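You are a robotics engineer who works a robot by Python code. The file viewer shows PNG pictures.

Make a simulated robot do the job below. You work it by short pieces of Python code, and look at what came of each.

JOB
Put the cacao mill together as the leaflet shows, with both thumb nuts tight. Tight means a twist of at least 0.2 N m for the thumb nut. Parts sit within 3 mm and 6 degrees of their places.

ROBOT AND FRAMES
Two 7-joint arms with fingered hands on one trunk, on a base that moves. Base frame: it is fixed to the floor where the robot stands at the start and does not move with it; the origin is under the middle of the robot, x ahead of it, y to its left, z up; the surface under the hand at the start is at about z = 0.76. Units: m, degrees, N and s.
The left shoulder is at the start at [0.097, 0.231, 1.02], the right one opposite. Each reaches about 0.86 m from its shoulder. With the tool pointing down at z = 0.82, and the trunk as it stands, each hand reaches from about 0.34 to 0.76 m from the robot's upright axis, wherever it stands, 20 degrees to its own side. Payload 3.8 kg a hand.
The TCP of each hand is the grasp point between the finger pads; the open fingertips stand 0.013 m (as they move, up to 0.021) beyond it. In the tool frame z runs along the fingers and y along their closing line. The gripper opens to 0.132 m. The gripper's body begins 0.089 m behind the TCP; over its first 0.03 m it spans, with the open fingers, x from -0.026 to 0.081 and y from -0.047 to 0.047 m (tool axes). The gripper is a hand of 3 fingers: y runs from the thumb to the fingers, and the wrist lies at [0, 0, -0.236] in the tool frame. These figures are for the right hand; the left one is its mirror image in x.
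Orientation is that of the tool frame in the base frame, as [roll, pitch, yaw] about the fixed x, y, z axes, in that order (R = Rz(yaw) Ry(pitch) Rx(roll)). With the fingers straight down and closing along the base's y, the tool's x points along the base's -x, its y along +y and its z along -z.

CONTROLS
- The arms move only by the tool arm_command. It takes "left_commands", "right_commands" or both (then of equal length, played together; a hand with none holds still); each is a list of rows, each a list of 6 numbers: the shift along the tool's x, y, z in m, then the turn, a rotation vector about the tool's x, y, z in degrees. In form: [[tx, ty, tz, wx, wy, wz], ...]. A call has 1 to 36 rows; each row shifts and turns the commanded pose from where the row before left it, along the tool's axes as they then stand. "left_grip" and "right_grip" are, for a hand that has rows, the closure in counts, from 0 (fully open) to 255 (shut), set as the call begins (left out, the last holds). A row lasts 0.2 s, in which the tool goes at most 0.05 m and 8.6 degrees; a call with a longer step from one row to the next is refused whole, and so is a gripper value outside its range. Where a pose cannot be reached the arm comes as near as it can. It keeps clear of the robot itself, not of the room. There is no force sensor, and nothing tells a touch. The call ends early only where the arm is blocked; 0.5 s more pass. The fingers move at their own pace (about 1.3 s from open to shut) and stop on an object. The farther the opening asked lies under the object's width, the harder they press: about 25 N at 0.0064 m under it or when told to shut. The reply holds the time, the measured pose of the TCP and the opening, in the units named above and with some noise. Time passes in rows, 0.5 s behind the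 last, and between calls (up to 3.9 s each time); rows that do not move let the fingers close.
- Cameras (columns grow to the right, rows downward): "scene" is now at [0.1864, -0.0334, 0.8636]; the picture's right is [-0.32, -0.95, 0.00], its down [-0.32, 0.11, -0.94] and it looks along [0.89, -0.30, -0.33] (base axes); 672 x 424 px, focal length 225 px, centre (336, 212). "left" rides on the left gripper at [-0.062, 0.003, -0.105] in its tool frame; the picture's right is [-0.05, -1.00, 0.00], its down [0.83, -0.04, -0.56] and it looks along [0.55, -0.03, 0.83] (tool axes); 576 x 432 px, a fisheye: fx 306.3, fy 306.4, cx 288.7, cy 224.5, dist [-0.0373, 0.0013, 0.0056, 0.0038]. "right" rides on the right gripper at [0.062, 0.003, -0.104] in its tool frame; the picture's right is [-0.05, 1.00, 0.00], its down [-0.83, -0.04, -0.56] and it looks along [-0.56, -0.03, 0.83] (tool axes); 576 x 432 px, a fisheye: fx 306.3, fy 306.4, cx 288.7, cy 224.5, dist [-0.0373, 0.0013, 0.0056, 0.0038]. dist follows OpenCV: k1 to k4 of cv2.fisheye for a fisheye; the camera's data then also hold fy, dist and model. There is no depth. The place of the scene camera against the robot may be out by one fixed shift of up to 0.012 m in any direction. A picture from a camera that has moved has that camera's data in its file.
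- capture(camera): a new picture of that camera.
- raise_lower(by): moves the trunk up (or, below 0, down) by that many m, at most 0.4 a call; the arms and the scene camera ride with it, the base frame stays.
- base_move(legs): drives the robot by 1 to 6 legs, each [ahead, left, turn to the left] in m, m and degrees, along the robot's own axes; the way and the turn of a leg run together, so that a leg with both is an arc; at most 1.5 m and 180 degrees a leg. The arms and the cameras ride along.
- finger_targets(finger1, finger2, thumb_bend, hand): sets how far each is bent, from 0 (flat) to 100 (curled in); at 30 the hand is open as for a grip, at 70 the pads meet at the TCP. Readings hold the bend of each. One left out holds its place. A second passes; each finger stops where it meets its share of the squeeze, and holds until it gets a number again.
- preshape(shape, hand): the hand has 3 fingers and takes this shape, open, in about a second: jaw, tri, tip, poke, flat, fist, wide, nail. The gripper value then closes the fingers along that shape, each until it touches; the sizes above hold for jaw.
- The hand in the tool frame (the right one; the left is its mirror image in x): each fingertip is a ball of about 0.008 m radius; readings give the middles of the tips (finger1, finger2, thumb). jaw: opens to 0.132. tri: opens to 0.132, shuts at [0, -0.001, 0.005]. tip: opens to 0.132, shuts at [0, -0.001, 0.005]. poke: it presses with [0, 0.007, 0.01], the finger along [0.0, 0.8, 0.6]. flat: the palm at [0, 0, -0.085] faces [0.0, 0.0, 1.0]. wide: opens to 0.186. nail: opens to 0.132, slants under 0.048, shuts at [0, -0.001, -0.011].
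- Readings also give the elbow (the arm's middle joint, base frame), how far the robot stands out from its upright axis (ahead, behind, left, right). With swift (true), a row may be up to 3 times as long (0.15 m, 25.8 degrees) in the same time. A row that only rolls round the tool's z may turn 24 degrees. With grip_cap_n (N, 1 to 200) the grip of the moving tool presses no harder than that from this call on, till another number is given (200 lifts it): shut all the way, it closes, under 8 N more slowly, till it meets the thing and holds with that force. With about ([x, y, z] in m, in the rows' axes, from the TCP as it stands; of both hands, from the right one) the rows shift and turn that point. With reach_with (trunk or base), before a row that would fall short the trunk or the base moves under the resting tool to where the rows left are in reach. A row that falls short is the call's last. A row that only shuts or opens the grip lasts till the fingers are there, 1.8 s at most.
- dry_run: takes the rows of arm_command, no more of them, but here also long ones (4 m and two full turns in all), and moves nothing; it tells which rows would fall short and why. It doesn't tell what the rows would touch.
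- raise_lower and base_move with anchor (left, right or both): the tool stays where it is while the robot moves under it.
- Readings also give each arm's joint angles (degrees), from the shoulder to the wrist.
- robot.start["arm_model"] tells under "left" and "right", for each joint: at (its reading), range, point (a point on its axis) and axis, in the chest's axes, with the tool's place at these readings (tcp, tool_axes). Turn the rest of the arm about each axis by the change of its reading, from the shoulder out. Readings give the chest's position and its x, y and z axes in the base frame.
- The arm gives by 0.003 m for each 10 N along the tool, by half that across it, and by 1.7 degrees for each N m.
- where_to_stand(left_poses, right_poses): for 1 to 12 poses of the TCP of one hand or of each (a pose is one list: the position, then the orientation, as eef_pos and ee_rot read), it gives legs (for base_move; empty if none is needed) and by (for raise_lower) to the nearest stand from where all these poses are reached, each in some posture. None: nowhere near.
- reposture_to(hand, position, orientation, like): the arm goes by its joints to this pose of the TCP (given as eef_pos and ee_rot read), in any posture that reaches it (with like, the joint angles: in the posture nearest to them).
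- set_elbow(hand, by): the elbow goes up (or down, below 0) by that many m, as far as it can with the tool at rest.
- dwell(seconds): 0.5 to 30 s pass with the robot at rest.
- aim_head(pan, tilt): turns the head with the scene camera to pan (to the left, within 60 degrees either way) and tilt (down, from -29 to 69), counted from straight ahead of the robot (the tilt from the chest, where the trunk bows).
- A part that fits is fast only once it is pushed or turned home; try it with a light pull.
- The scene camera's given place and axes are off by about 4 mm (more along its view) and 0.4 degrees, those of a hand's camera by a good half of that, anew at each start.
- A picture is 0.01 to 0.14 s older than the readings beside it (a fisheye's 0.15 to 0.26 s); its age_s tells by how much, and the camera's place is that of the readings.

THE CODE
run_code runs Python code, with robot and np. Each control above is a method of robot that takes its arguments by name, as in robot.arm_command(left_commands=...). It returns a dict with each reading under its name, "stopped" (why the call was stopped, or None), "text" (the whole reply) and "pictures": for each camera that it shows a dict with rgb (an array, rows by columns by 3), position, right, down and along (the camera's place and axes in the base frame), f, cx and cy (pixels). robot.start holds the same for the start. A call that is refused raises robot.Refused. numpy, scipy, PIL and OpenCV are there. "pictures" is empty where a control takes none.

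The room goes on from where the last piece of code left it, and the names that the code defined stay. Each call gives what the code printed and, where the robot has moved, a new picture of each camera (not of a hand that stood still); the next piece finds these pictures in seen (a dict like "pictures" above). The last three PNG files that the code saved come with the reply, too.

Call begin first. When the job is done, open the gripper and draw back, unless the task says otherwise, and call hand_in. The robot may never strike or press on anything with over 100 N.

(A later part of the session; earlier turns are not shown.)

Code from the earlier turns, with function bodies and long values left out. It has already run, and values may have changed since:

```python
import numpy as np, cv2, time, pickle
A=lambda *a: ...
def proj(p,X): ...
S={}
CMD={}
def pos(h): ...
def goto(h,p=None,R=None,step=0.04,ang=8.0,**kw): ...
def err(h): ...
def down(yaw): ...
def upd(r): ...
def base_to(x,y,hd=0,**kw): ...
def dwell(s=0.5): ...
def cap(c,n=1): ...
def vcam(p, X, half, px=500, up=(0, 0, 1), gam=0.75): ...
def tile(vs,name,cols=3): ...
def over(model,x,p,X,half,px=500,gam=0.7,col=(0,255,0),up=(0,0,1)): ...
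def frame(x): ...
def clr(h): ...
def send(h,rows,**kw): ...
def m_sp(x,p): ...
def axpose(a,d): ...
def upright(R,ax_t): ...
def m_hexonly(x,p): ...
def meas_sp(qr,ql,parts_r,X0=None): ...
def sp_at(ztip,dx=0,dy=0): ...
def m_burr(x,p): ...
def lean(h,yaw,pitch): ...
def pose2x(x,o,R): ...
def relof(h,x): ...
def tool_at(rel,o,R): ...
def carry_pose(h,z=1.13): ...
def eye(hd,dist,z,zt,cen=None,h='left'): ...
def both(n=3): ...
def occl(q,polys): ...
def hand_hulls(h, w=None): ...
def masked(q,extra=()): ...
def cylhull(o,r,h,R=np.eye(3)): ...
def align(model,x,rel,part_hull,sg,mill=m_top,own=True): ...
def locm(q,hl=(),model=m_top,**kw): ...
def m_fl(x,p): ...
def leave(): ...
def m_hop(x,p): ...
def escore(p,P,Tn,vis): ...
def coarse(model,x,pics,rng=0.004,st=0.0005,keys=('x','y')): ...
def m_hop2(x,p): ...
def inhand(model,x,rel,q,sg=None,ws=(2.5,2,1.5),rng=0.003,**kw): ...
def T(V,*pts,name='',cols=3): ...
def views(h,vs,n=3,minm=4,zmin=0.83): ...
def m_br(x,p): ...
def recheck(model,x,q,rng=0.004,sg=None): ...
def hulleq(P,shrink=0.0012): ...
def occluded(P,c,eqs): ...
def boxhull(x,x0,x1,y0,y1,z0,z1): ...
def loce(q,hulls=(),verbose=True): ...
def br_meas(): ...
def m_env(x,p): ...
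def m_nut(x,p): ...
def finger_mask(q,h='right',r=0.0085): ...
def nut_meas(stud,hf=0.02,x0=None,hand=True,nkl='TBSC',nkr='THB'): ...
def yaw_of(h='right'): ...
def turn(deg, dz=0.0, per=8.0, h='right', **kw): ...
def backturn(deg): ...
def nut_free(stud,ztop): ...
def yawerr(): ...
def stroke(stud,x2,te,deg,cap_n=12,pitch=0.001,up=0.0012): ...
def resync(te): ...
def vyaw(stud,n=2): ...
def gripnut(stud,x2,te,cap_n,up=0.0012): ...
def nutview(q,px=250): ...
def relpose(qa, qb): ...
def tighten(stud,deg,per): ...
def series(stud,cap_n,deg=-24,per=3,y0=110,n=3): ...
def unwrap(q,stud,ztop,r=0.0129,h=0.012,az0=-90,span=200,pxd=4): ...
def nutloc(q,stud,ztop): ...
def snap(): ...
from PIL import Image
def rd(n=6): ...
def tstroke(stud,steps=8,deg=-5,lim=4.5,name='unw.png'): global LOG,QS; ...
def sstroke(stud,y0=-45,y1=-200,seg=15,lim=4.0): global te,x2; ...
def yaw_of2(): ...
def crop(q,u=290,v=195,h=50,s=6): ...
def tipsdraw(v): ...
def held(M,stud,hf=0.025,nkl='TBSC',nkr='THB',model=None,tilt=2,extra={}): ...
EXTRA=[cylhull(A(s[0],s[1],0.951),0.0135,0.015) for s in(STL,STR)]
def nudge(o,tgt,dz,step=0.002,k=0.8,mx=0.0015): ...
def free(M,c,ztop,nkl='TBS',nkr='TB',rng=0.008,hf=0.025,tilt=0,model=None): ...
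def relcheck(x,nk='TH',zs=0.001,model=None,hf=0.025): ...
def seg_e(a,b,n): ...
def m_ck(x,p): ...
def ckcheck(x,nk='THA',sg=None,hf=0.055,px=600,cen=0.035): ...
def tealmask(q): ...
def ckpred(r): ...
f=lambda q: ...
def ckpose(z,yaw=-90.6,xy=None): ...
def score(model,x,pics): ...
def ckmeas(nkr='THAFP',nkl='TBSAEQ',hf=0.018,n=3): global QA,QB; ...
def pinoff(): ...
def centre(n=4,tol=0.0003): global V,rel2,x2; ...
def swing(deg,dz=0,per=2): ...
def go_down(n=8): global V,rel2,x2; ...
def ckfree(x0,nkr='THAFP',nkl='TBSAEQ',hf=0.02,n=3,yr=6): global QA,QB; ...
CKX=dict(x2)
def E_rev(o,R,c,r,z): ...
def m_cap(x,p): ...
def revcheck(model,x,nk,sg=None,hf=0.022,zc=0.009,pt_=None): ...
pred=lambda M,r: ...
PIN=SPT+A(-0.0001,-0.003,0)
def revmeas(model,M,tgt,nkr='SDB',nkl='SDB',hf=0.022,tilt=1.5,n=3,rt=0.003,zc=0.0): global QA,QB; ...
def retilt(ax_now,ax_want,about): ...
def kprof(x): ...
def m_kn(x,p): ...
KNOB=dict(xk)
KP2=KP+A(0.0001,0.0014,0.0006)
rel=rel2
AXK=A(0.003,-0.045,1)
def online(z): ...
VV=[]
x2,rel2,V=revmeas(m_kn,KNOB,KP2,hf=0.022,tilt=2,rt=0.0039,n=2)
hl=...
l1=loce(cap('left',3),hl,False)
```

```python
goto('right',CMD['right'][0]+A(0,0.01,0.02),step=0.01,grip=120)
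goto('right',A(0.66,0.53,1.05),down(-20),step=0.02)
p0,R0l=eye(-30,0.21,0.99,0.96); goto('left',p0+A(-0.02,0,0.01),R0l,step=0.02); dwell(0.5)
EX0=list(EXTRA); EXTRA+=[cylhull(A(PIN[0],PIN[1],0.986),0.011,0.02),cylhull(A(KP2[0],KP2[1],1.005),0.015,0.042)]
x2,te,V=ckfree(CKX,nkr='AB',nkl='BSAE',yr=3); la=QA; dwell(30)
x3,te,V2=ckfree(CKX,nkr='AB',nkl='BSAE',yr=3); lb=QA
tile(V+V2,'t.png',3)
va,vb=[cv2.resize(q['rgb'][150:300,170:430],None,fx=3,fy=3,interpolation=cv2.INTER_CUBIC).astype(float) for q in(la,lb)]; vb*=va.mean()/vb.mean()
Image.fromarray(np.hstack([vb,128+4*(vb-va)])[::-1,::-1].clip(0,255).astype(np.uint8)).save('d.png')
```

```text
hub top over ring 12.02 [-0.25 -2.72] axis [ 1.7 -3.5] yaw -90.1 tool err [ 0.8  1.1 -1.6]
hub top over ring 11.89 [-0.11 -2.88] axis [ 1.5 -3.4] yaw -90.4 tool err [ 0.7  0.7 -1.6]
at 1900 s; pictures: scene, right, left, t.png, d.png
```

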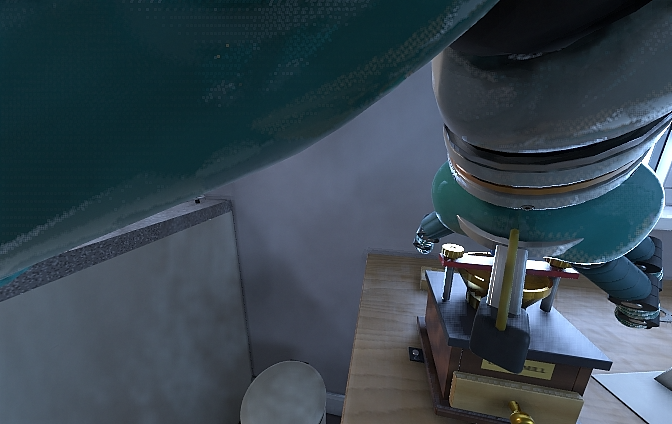

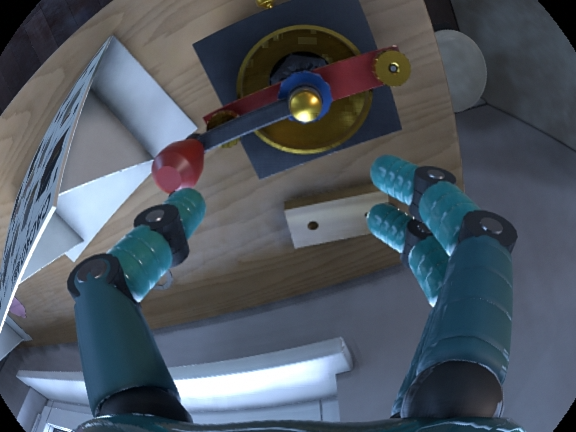

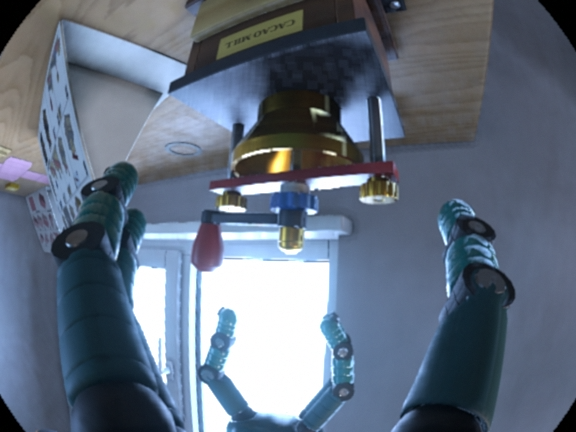

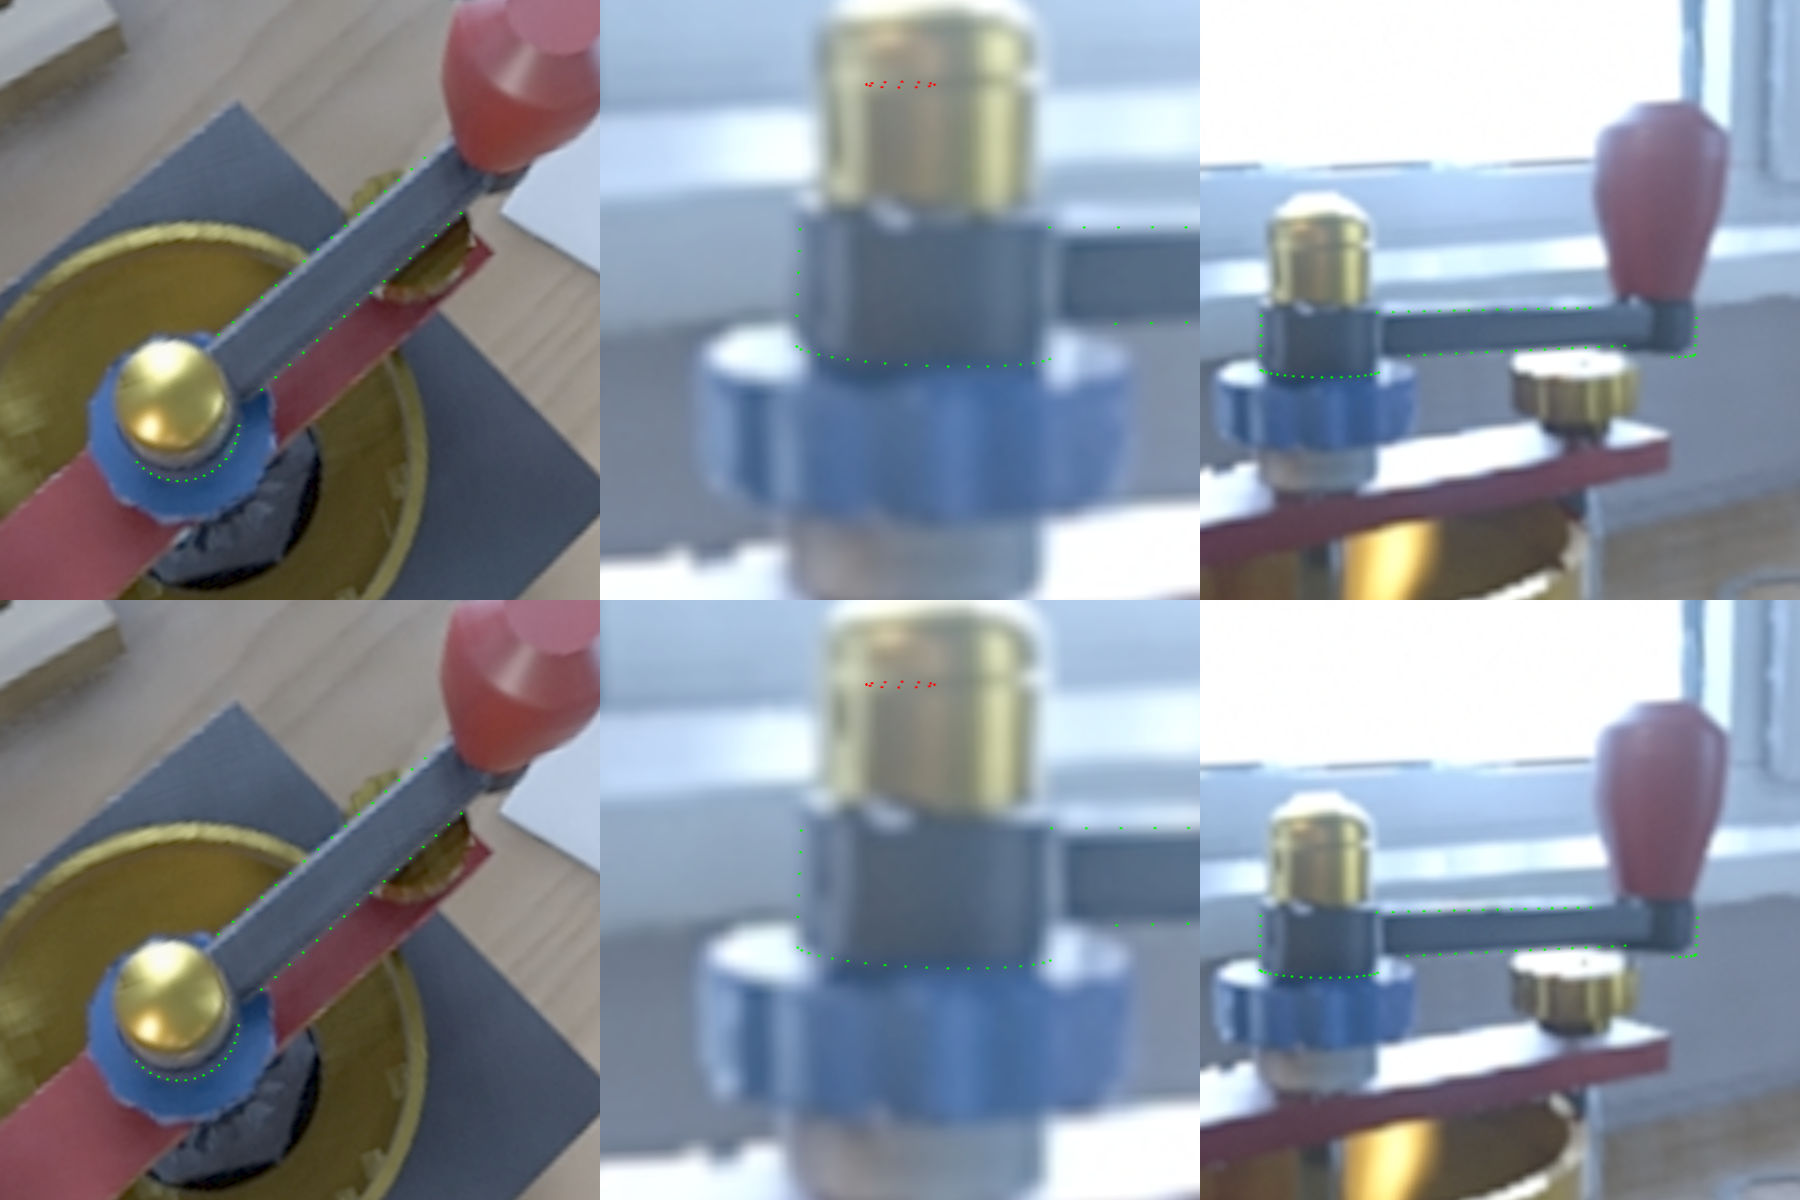

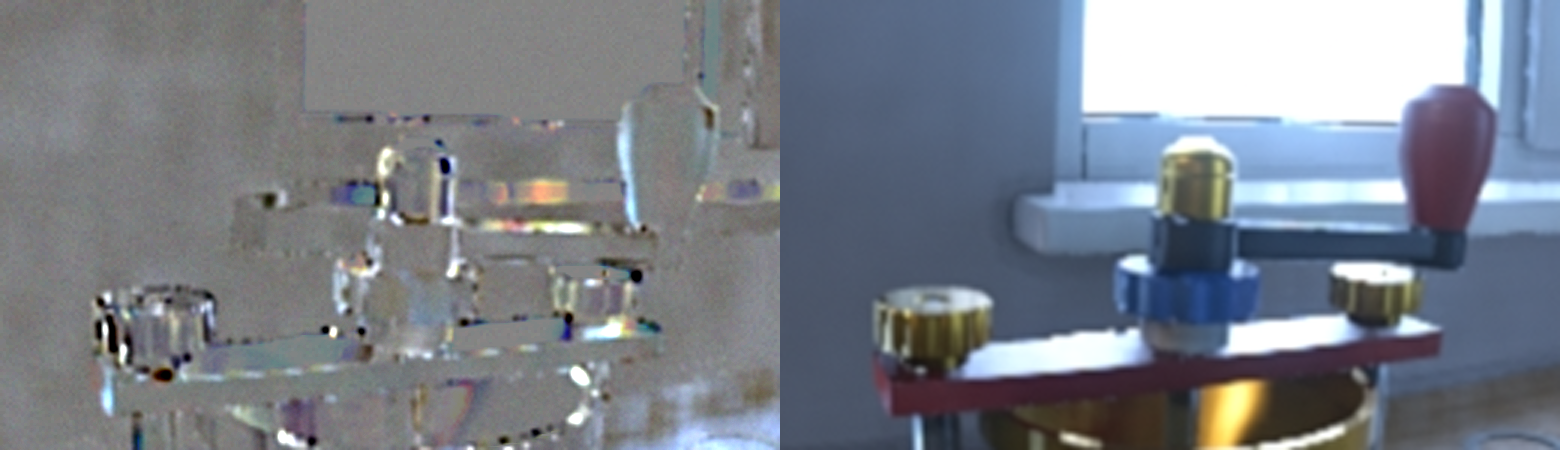

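```python
goto('right',A(0.66,0.53,1.10),down(0),step=0.02); leave()
send('right',[[0]*6]*3,grip=0,grip_cap_n=200)
base_to(0.08,0.645,26); base_to(0.05,0.60,0); print(S['robot x, y, heading'],pos('right'),pos('left')); dwell(1)
sc=cap('scene',4); r1=masked(cap('right',3))
tile([vcam(sc,A(0.63,0.54,0.88),0.15,900),vcam(r1,A(0.63,0.54,0.88),0.15,900)],'t.png',2)
```

```text
[ 0.0501  0.593  -0.6   ] [0.4213 0.2599 1.1591] [0.429  0.9191 1.1597]
at 1915 s; pictures: scene, right, left, t.png
```

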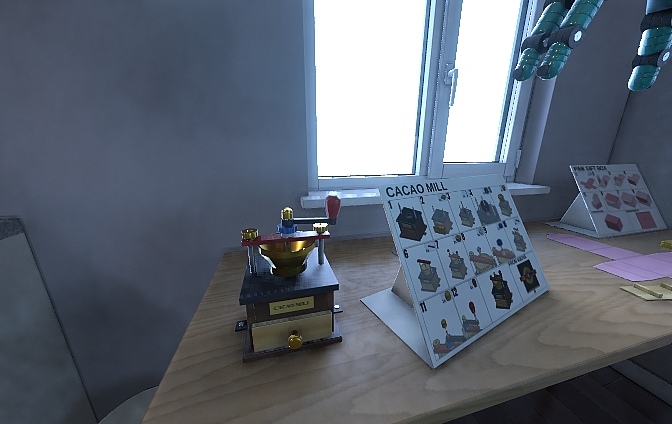

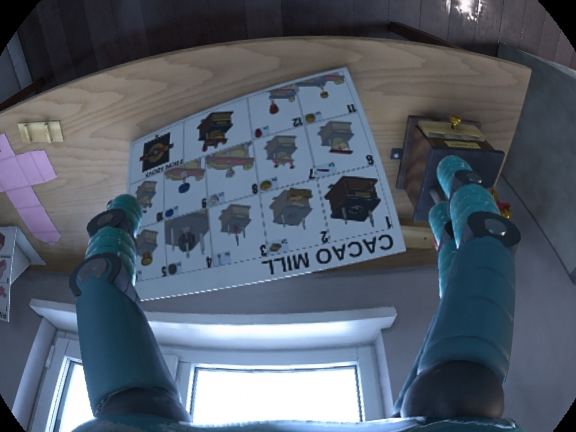

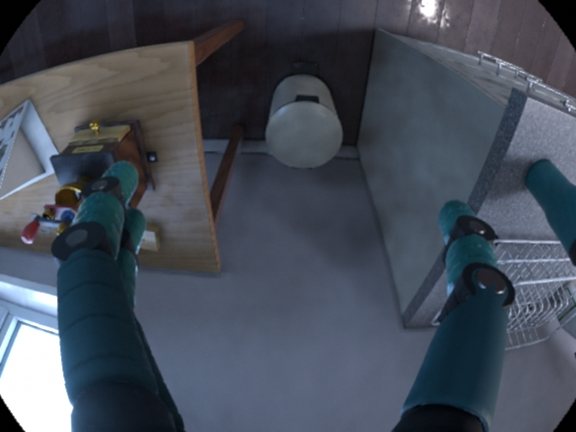

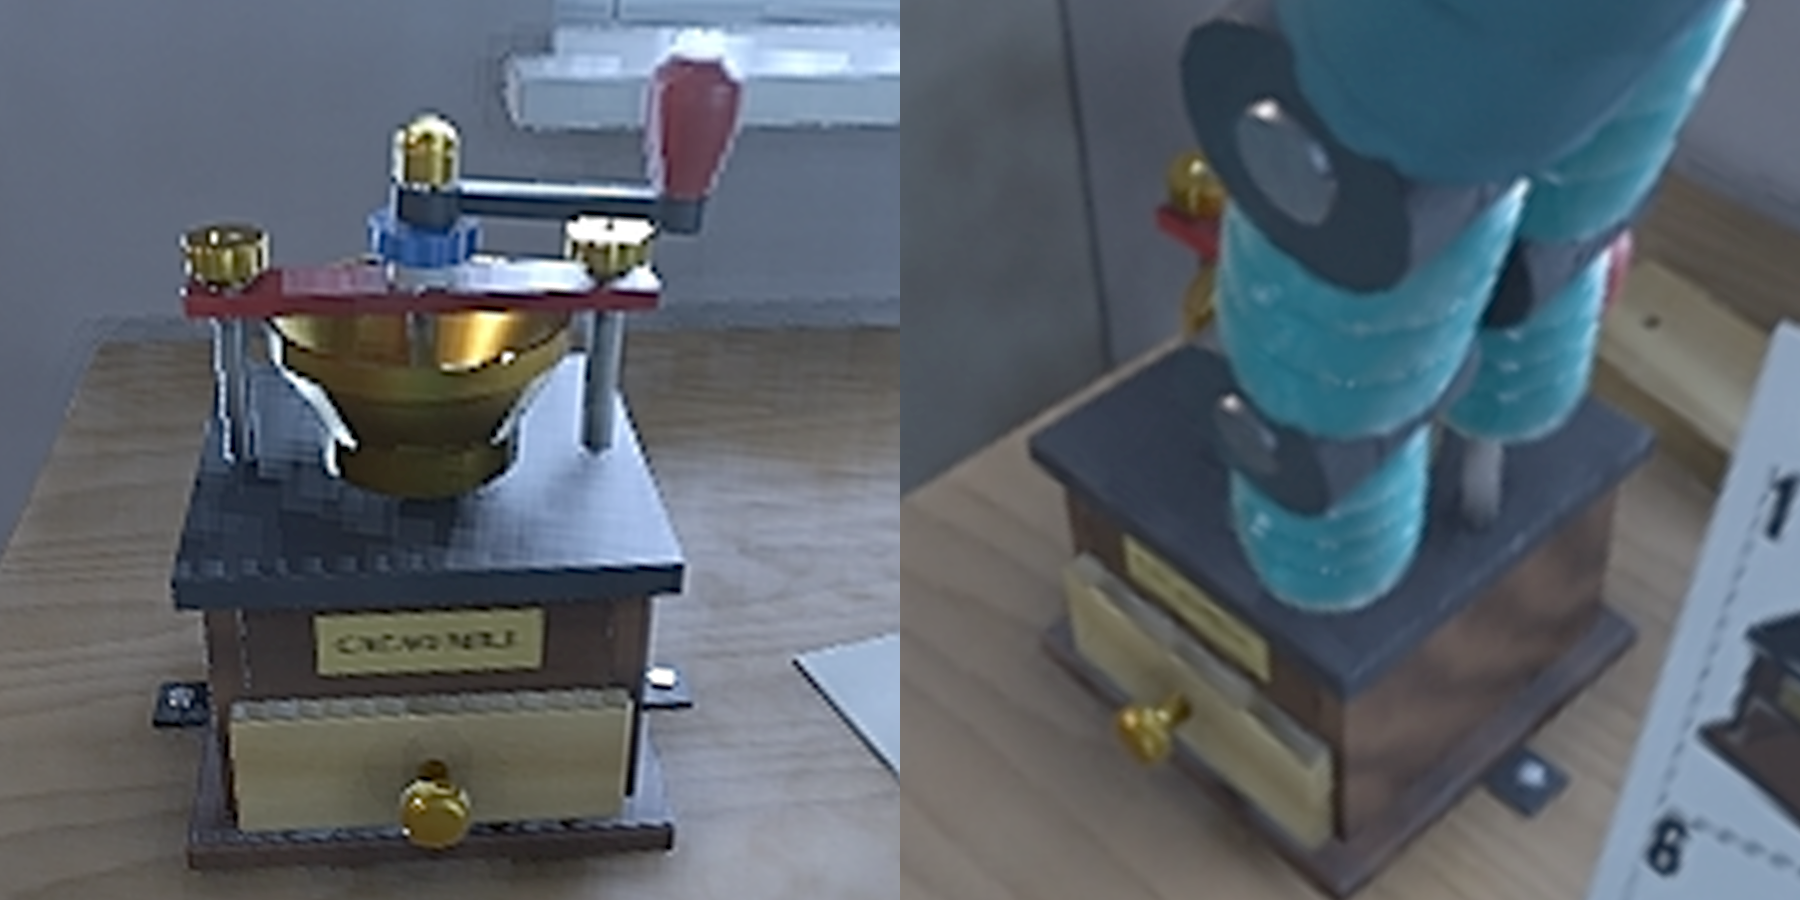

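```python
base_to(0.12,0.12,0); upd(robot.aim_head(pan=0,tilt=35)); dwell(0.5)
sc=cap('scene',5)
TL,TR,BL,BR=A(0.622,0.393,1.02),A(0.716,-0.019,1.02),A(0.472,0.356,0.765),A(0.566,-0.051,0.765)
u,v=np.meshgrid(np.linspace(-0.02,1.02,1500),np.linspace(0.36,1.02,700))
X=(TL*(1-u[...,None])+TR*u[...,None])*(1-v[...,None])+(BL*(1-u[...,None])+BR*u[...,None])*v[...,None]
uv=proj(sc,X).astype(np.float32); im=cv2.remap(sc['rgb'],uv[...,0],uv[...,1],cv2.INTER_CUBIC)
Image.fromarray((255*(im/max(im.max(),1))**0.7).astype(np.uint8)).save('t.png')
```

```text
at 1921 s; pictures: scene, right, left, t.png
```

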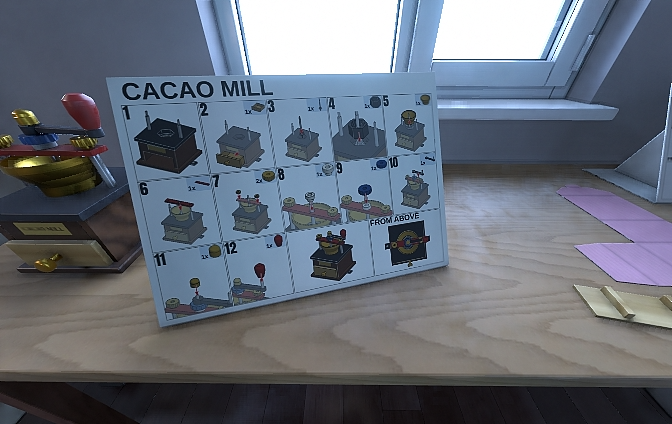

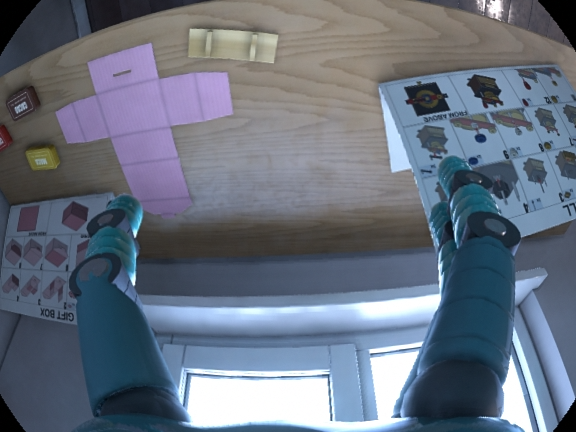

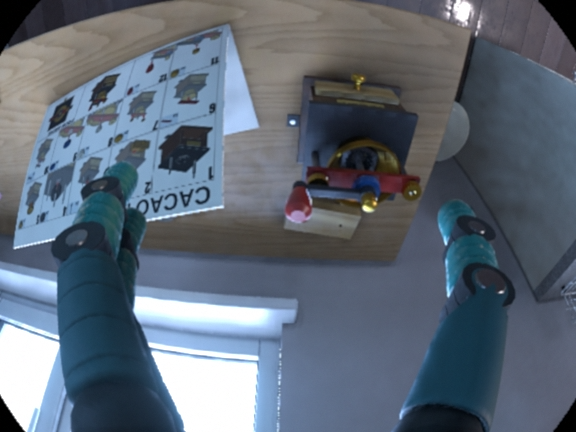

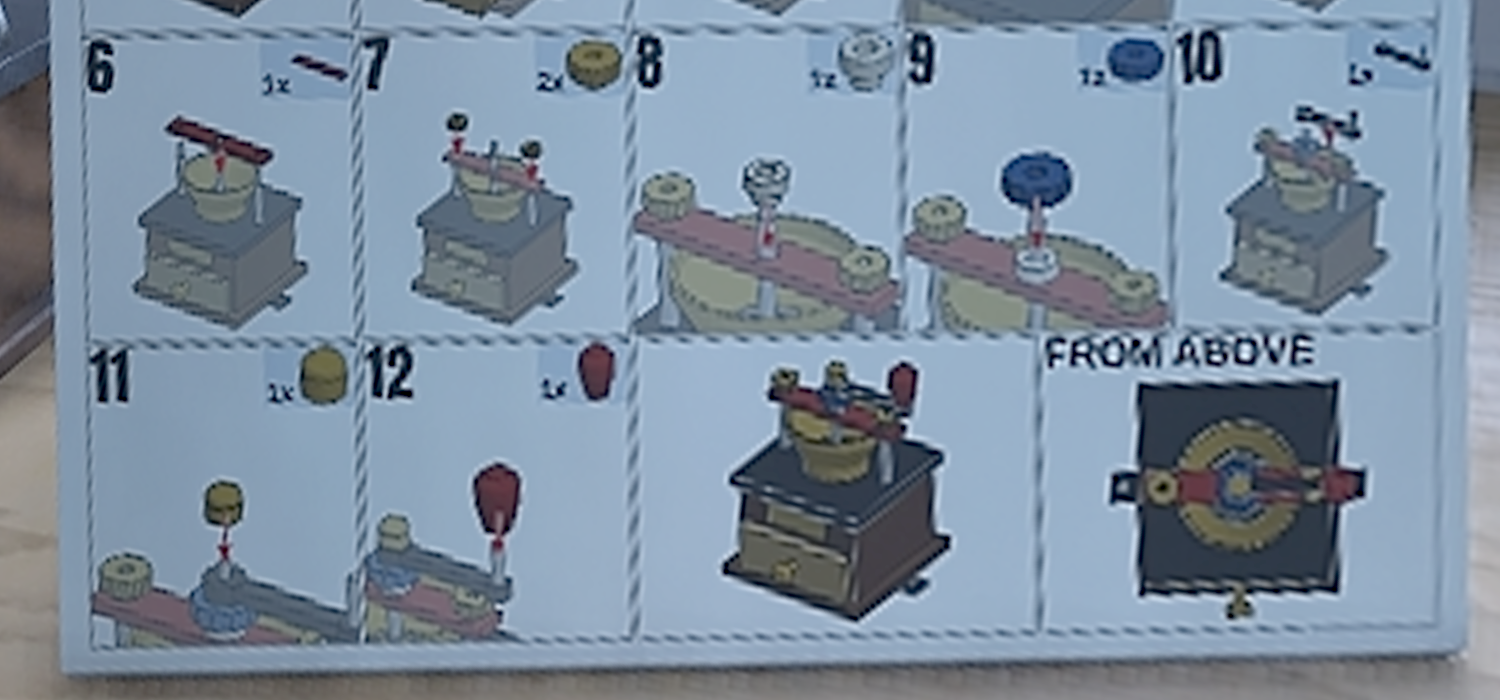

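Request:
hand_in()

```text
Handed in.
```

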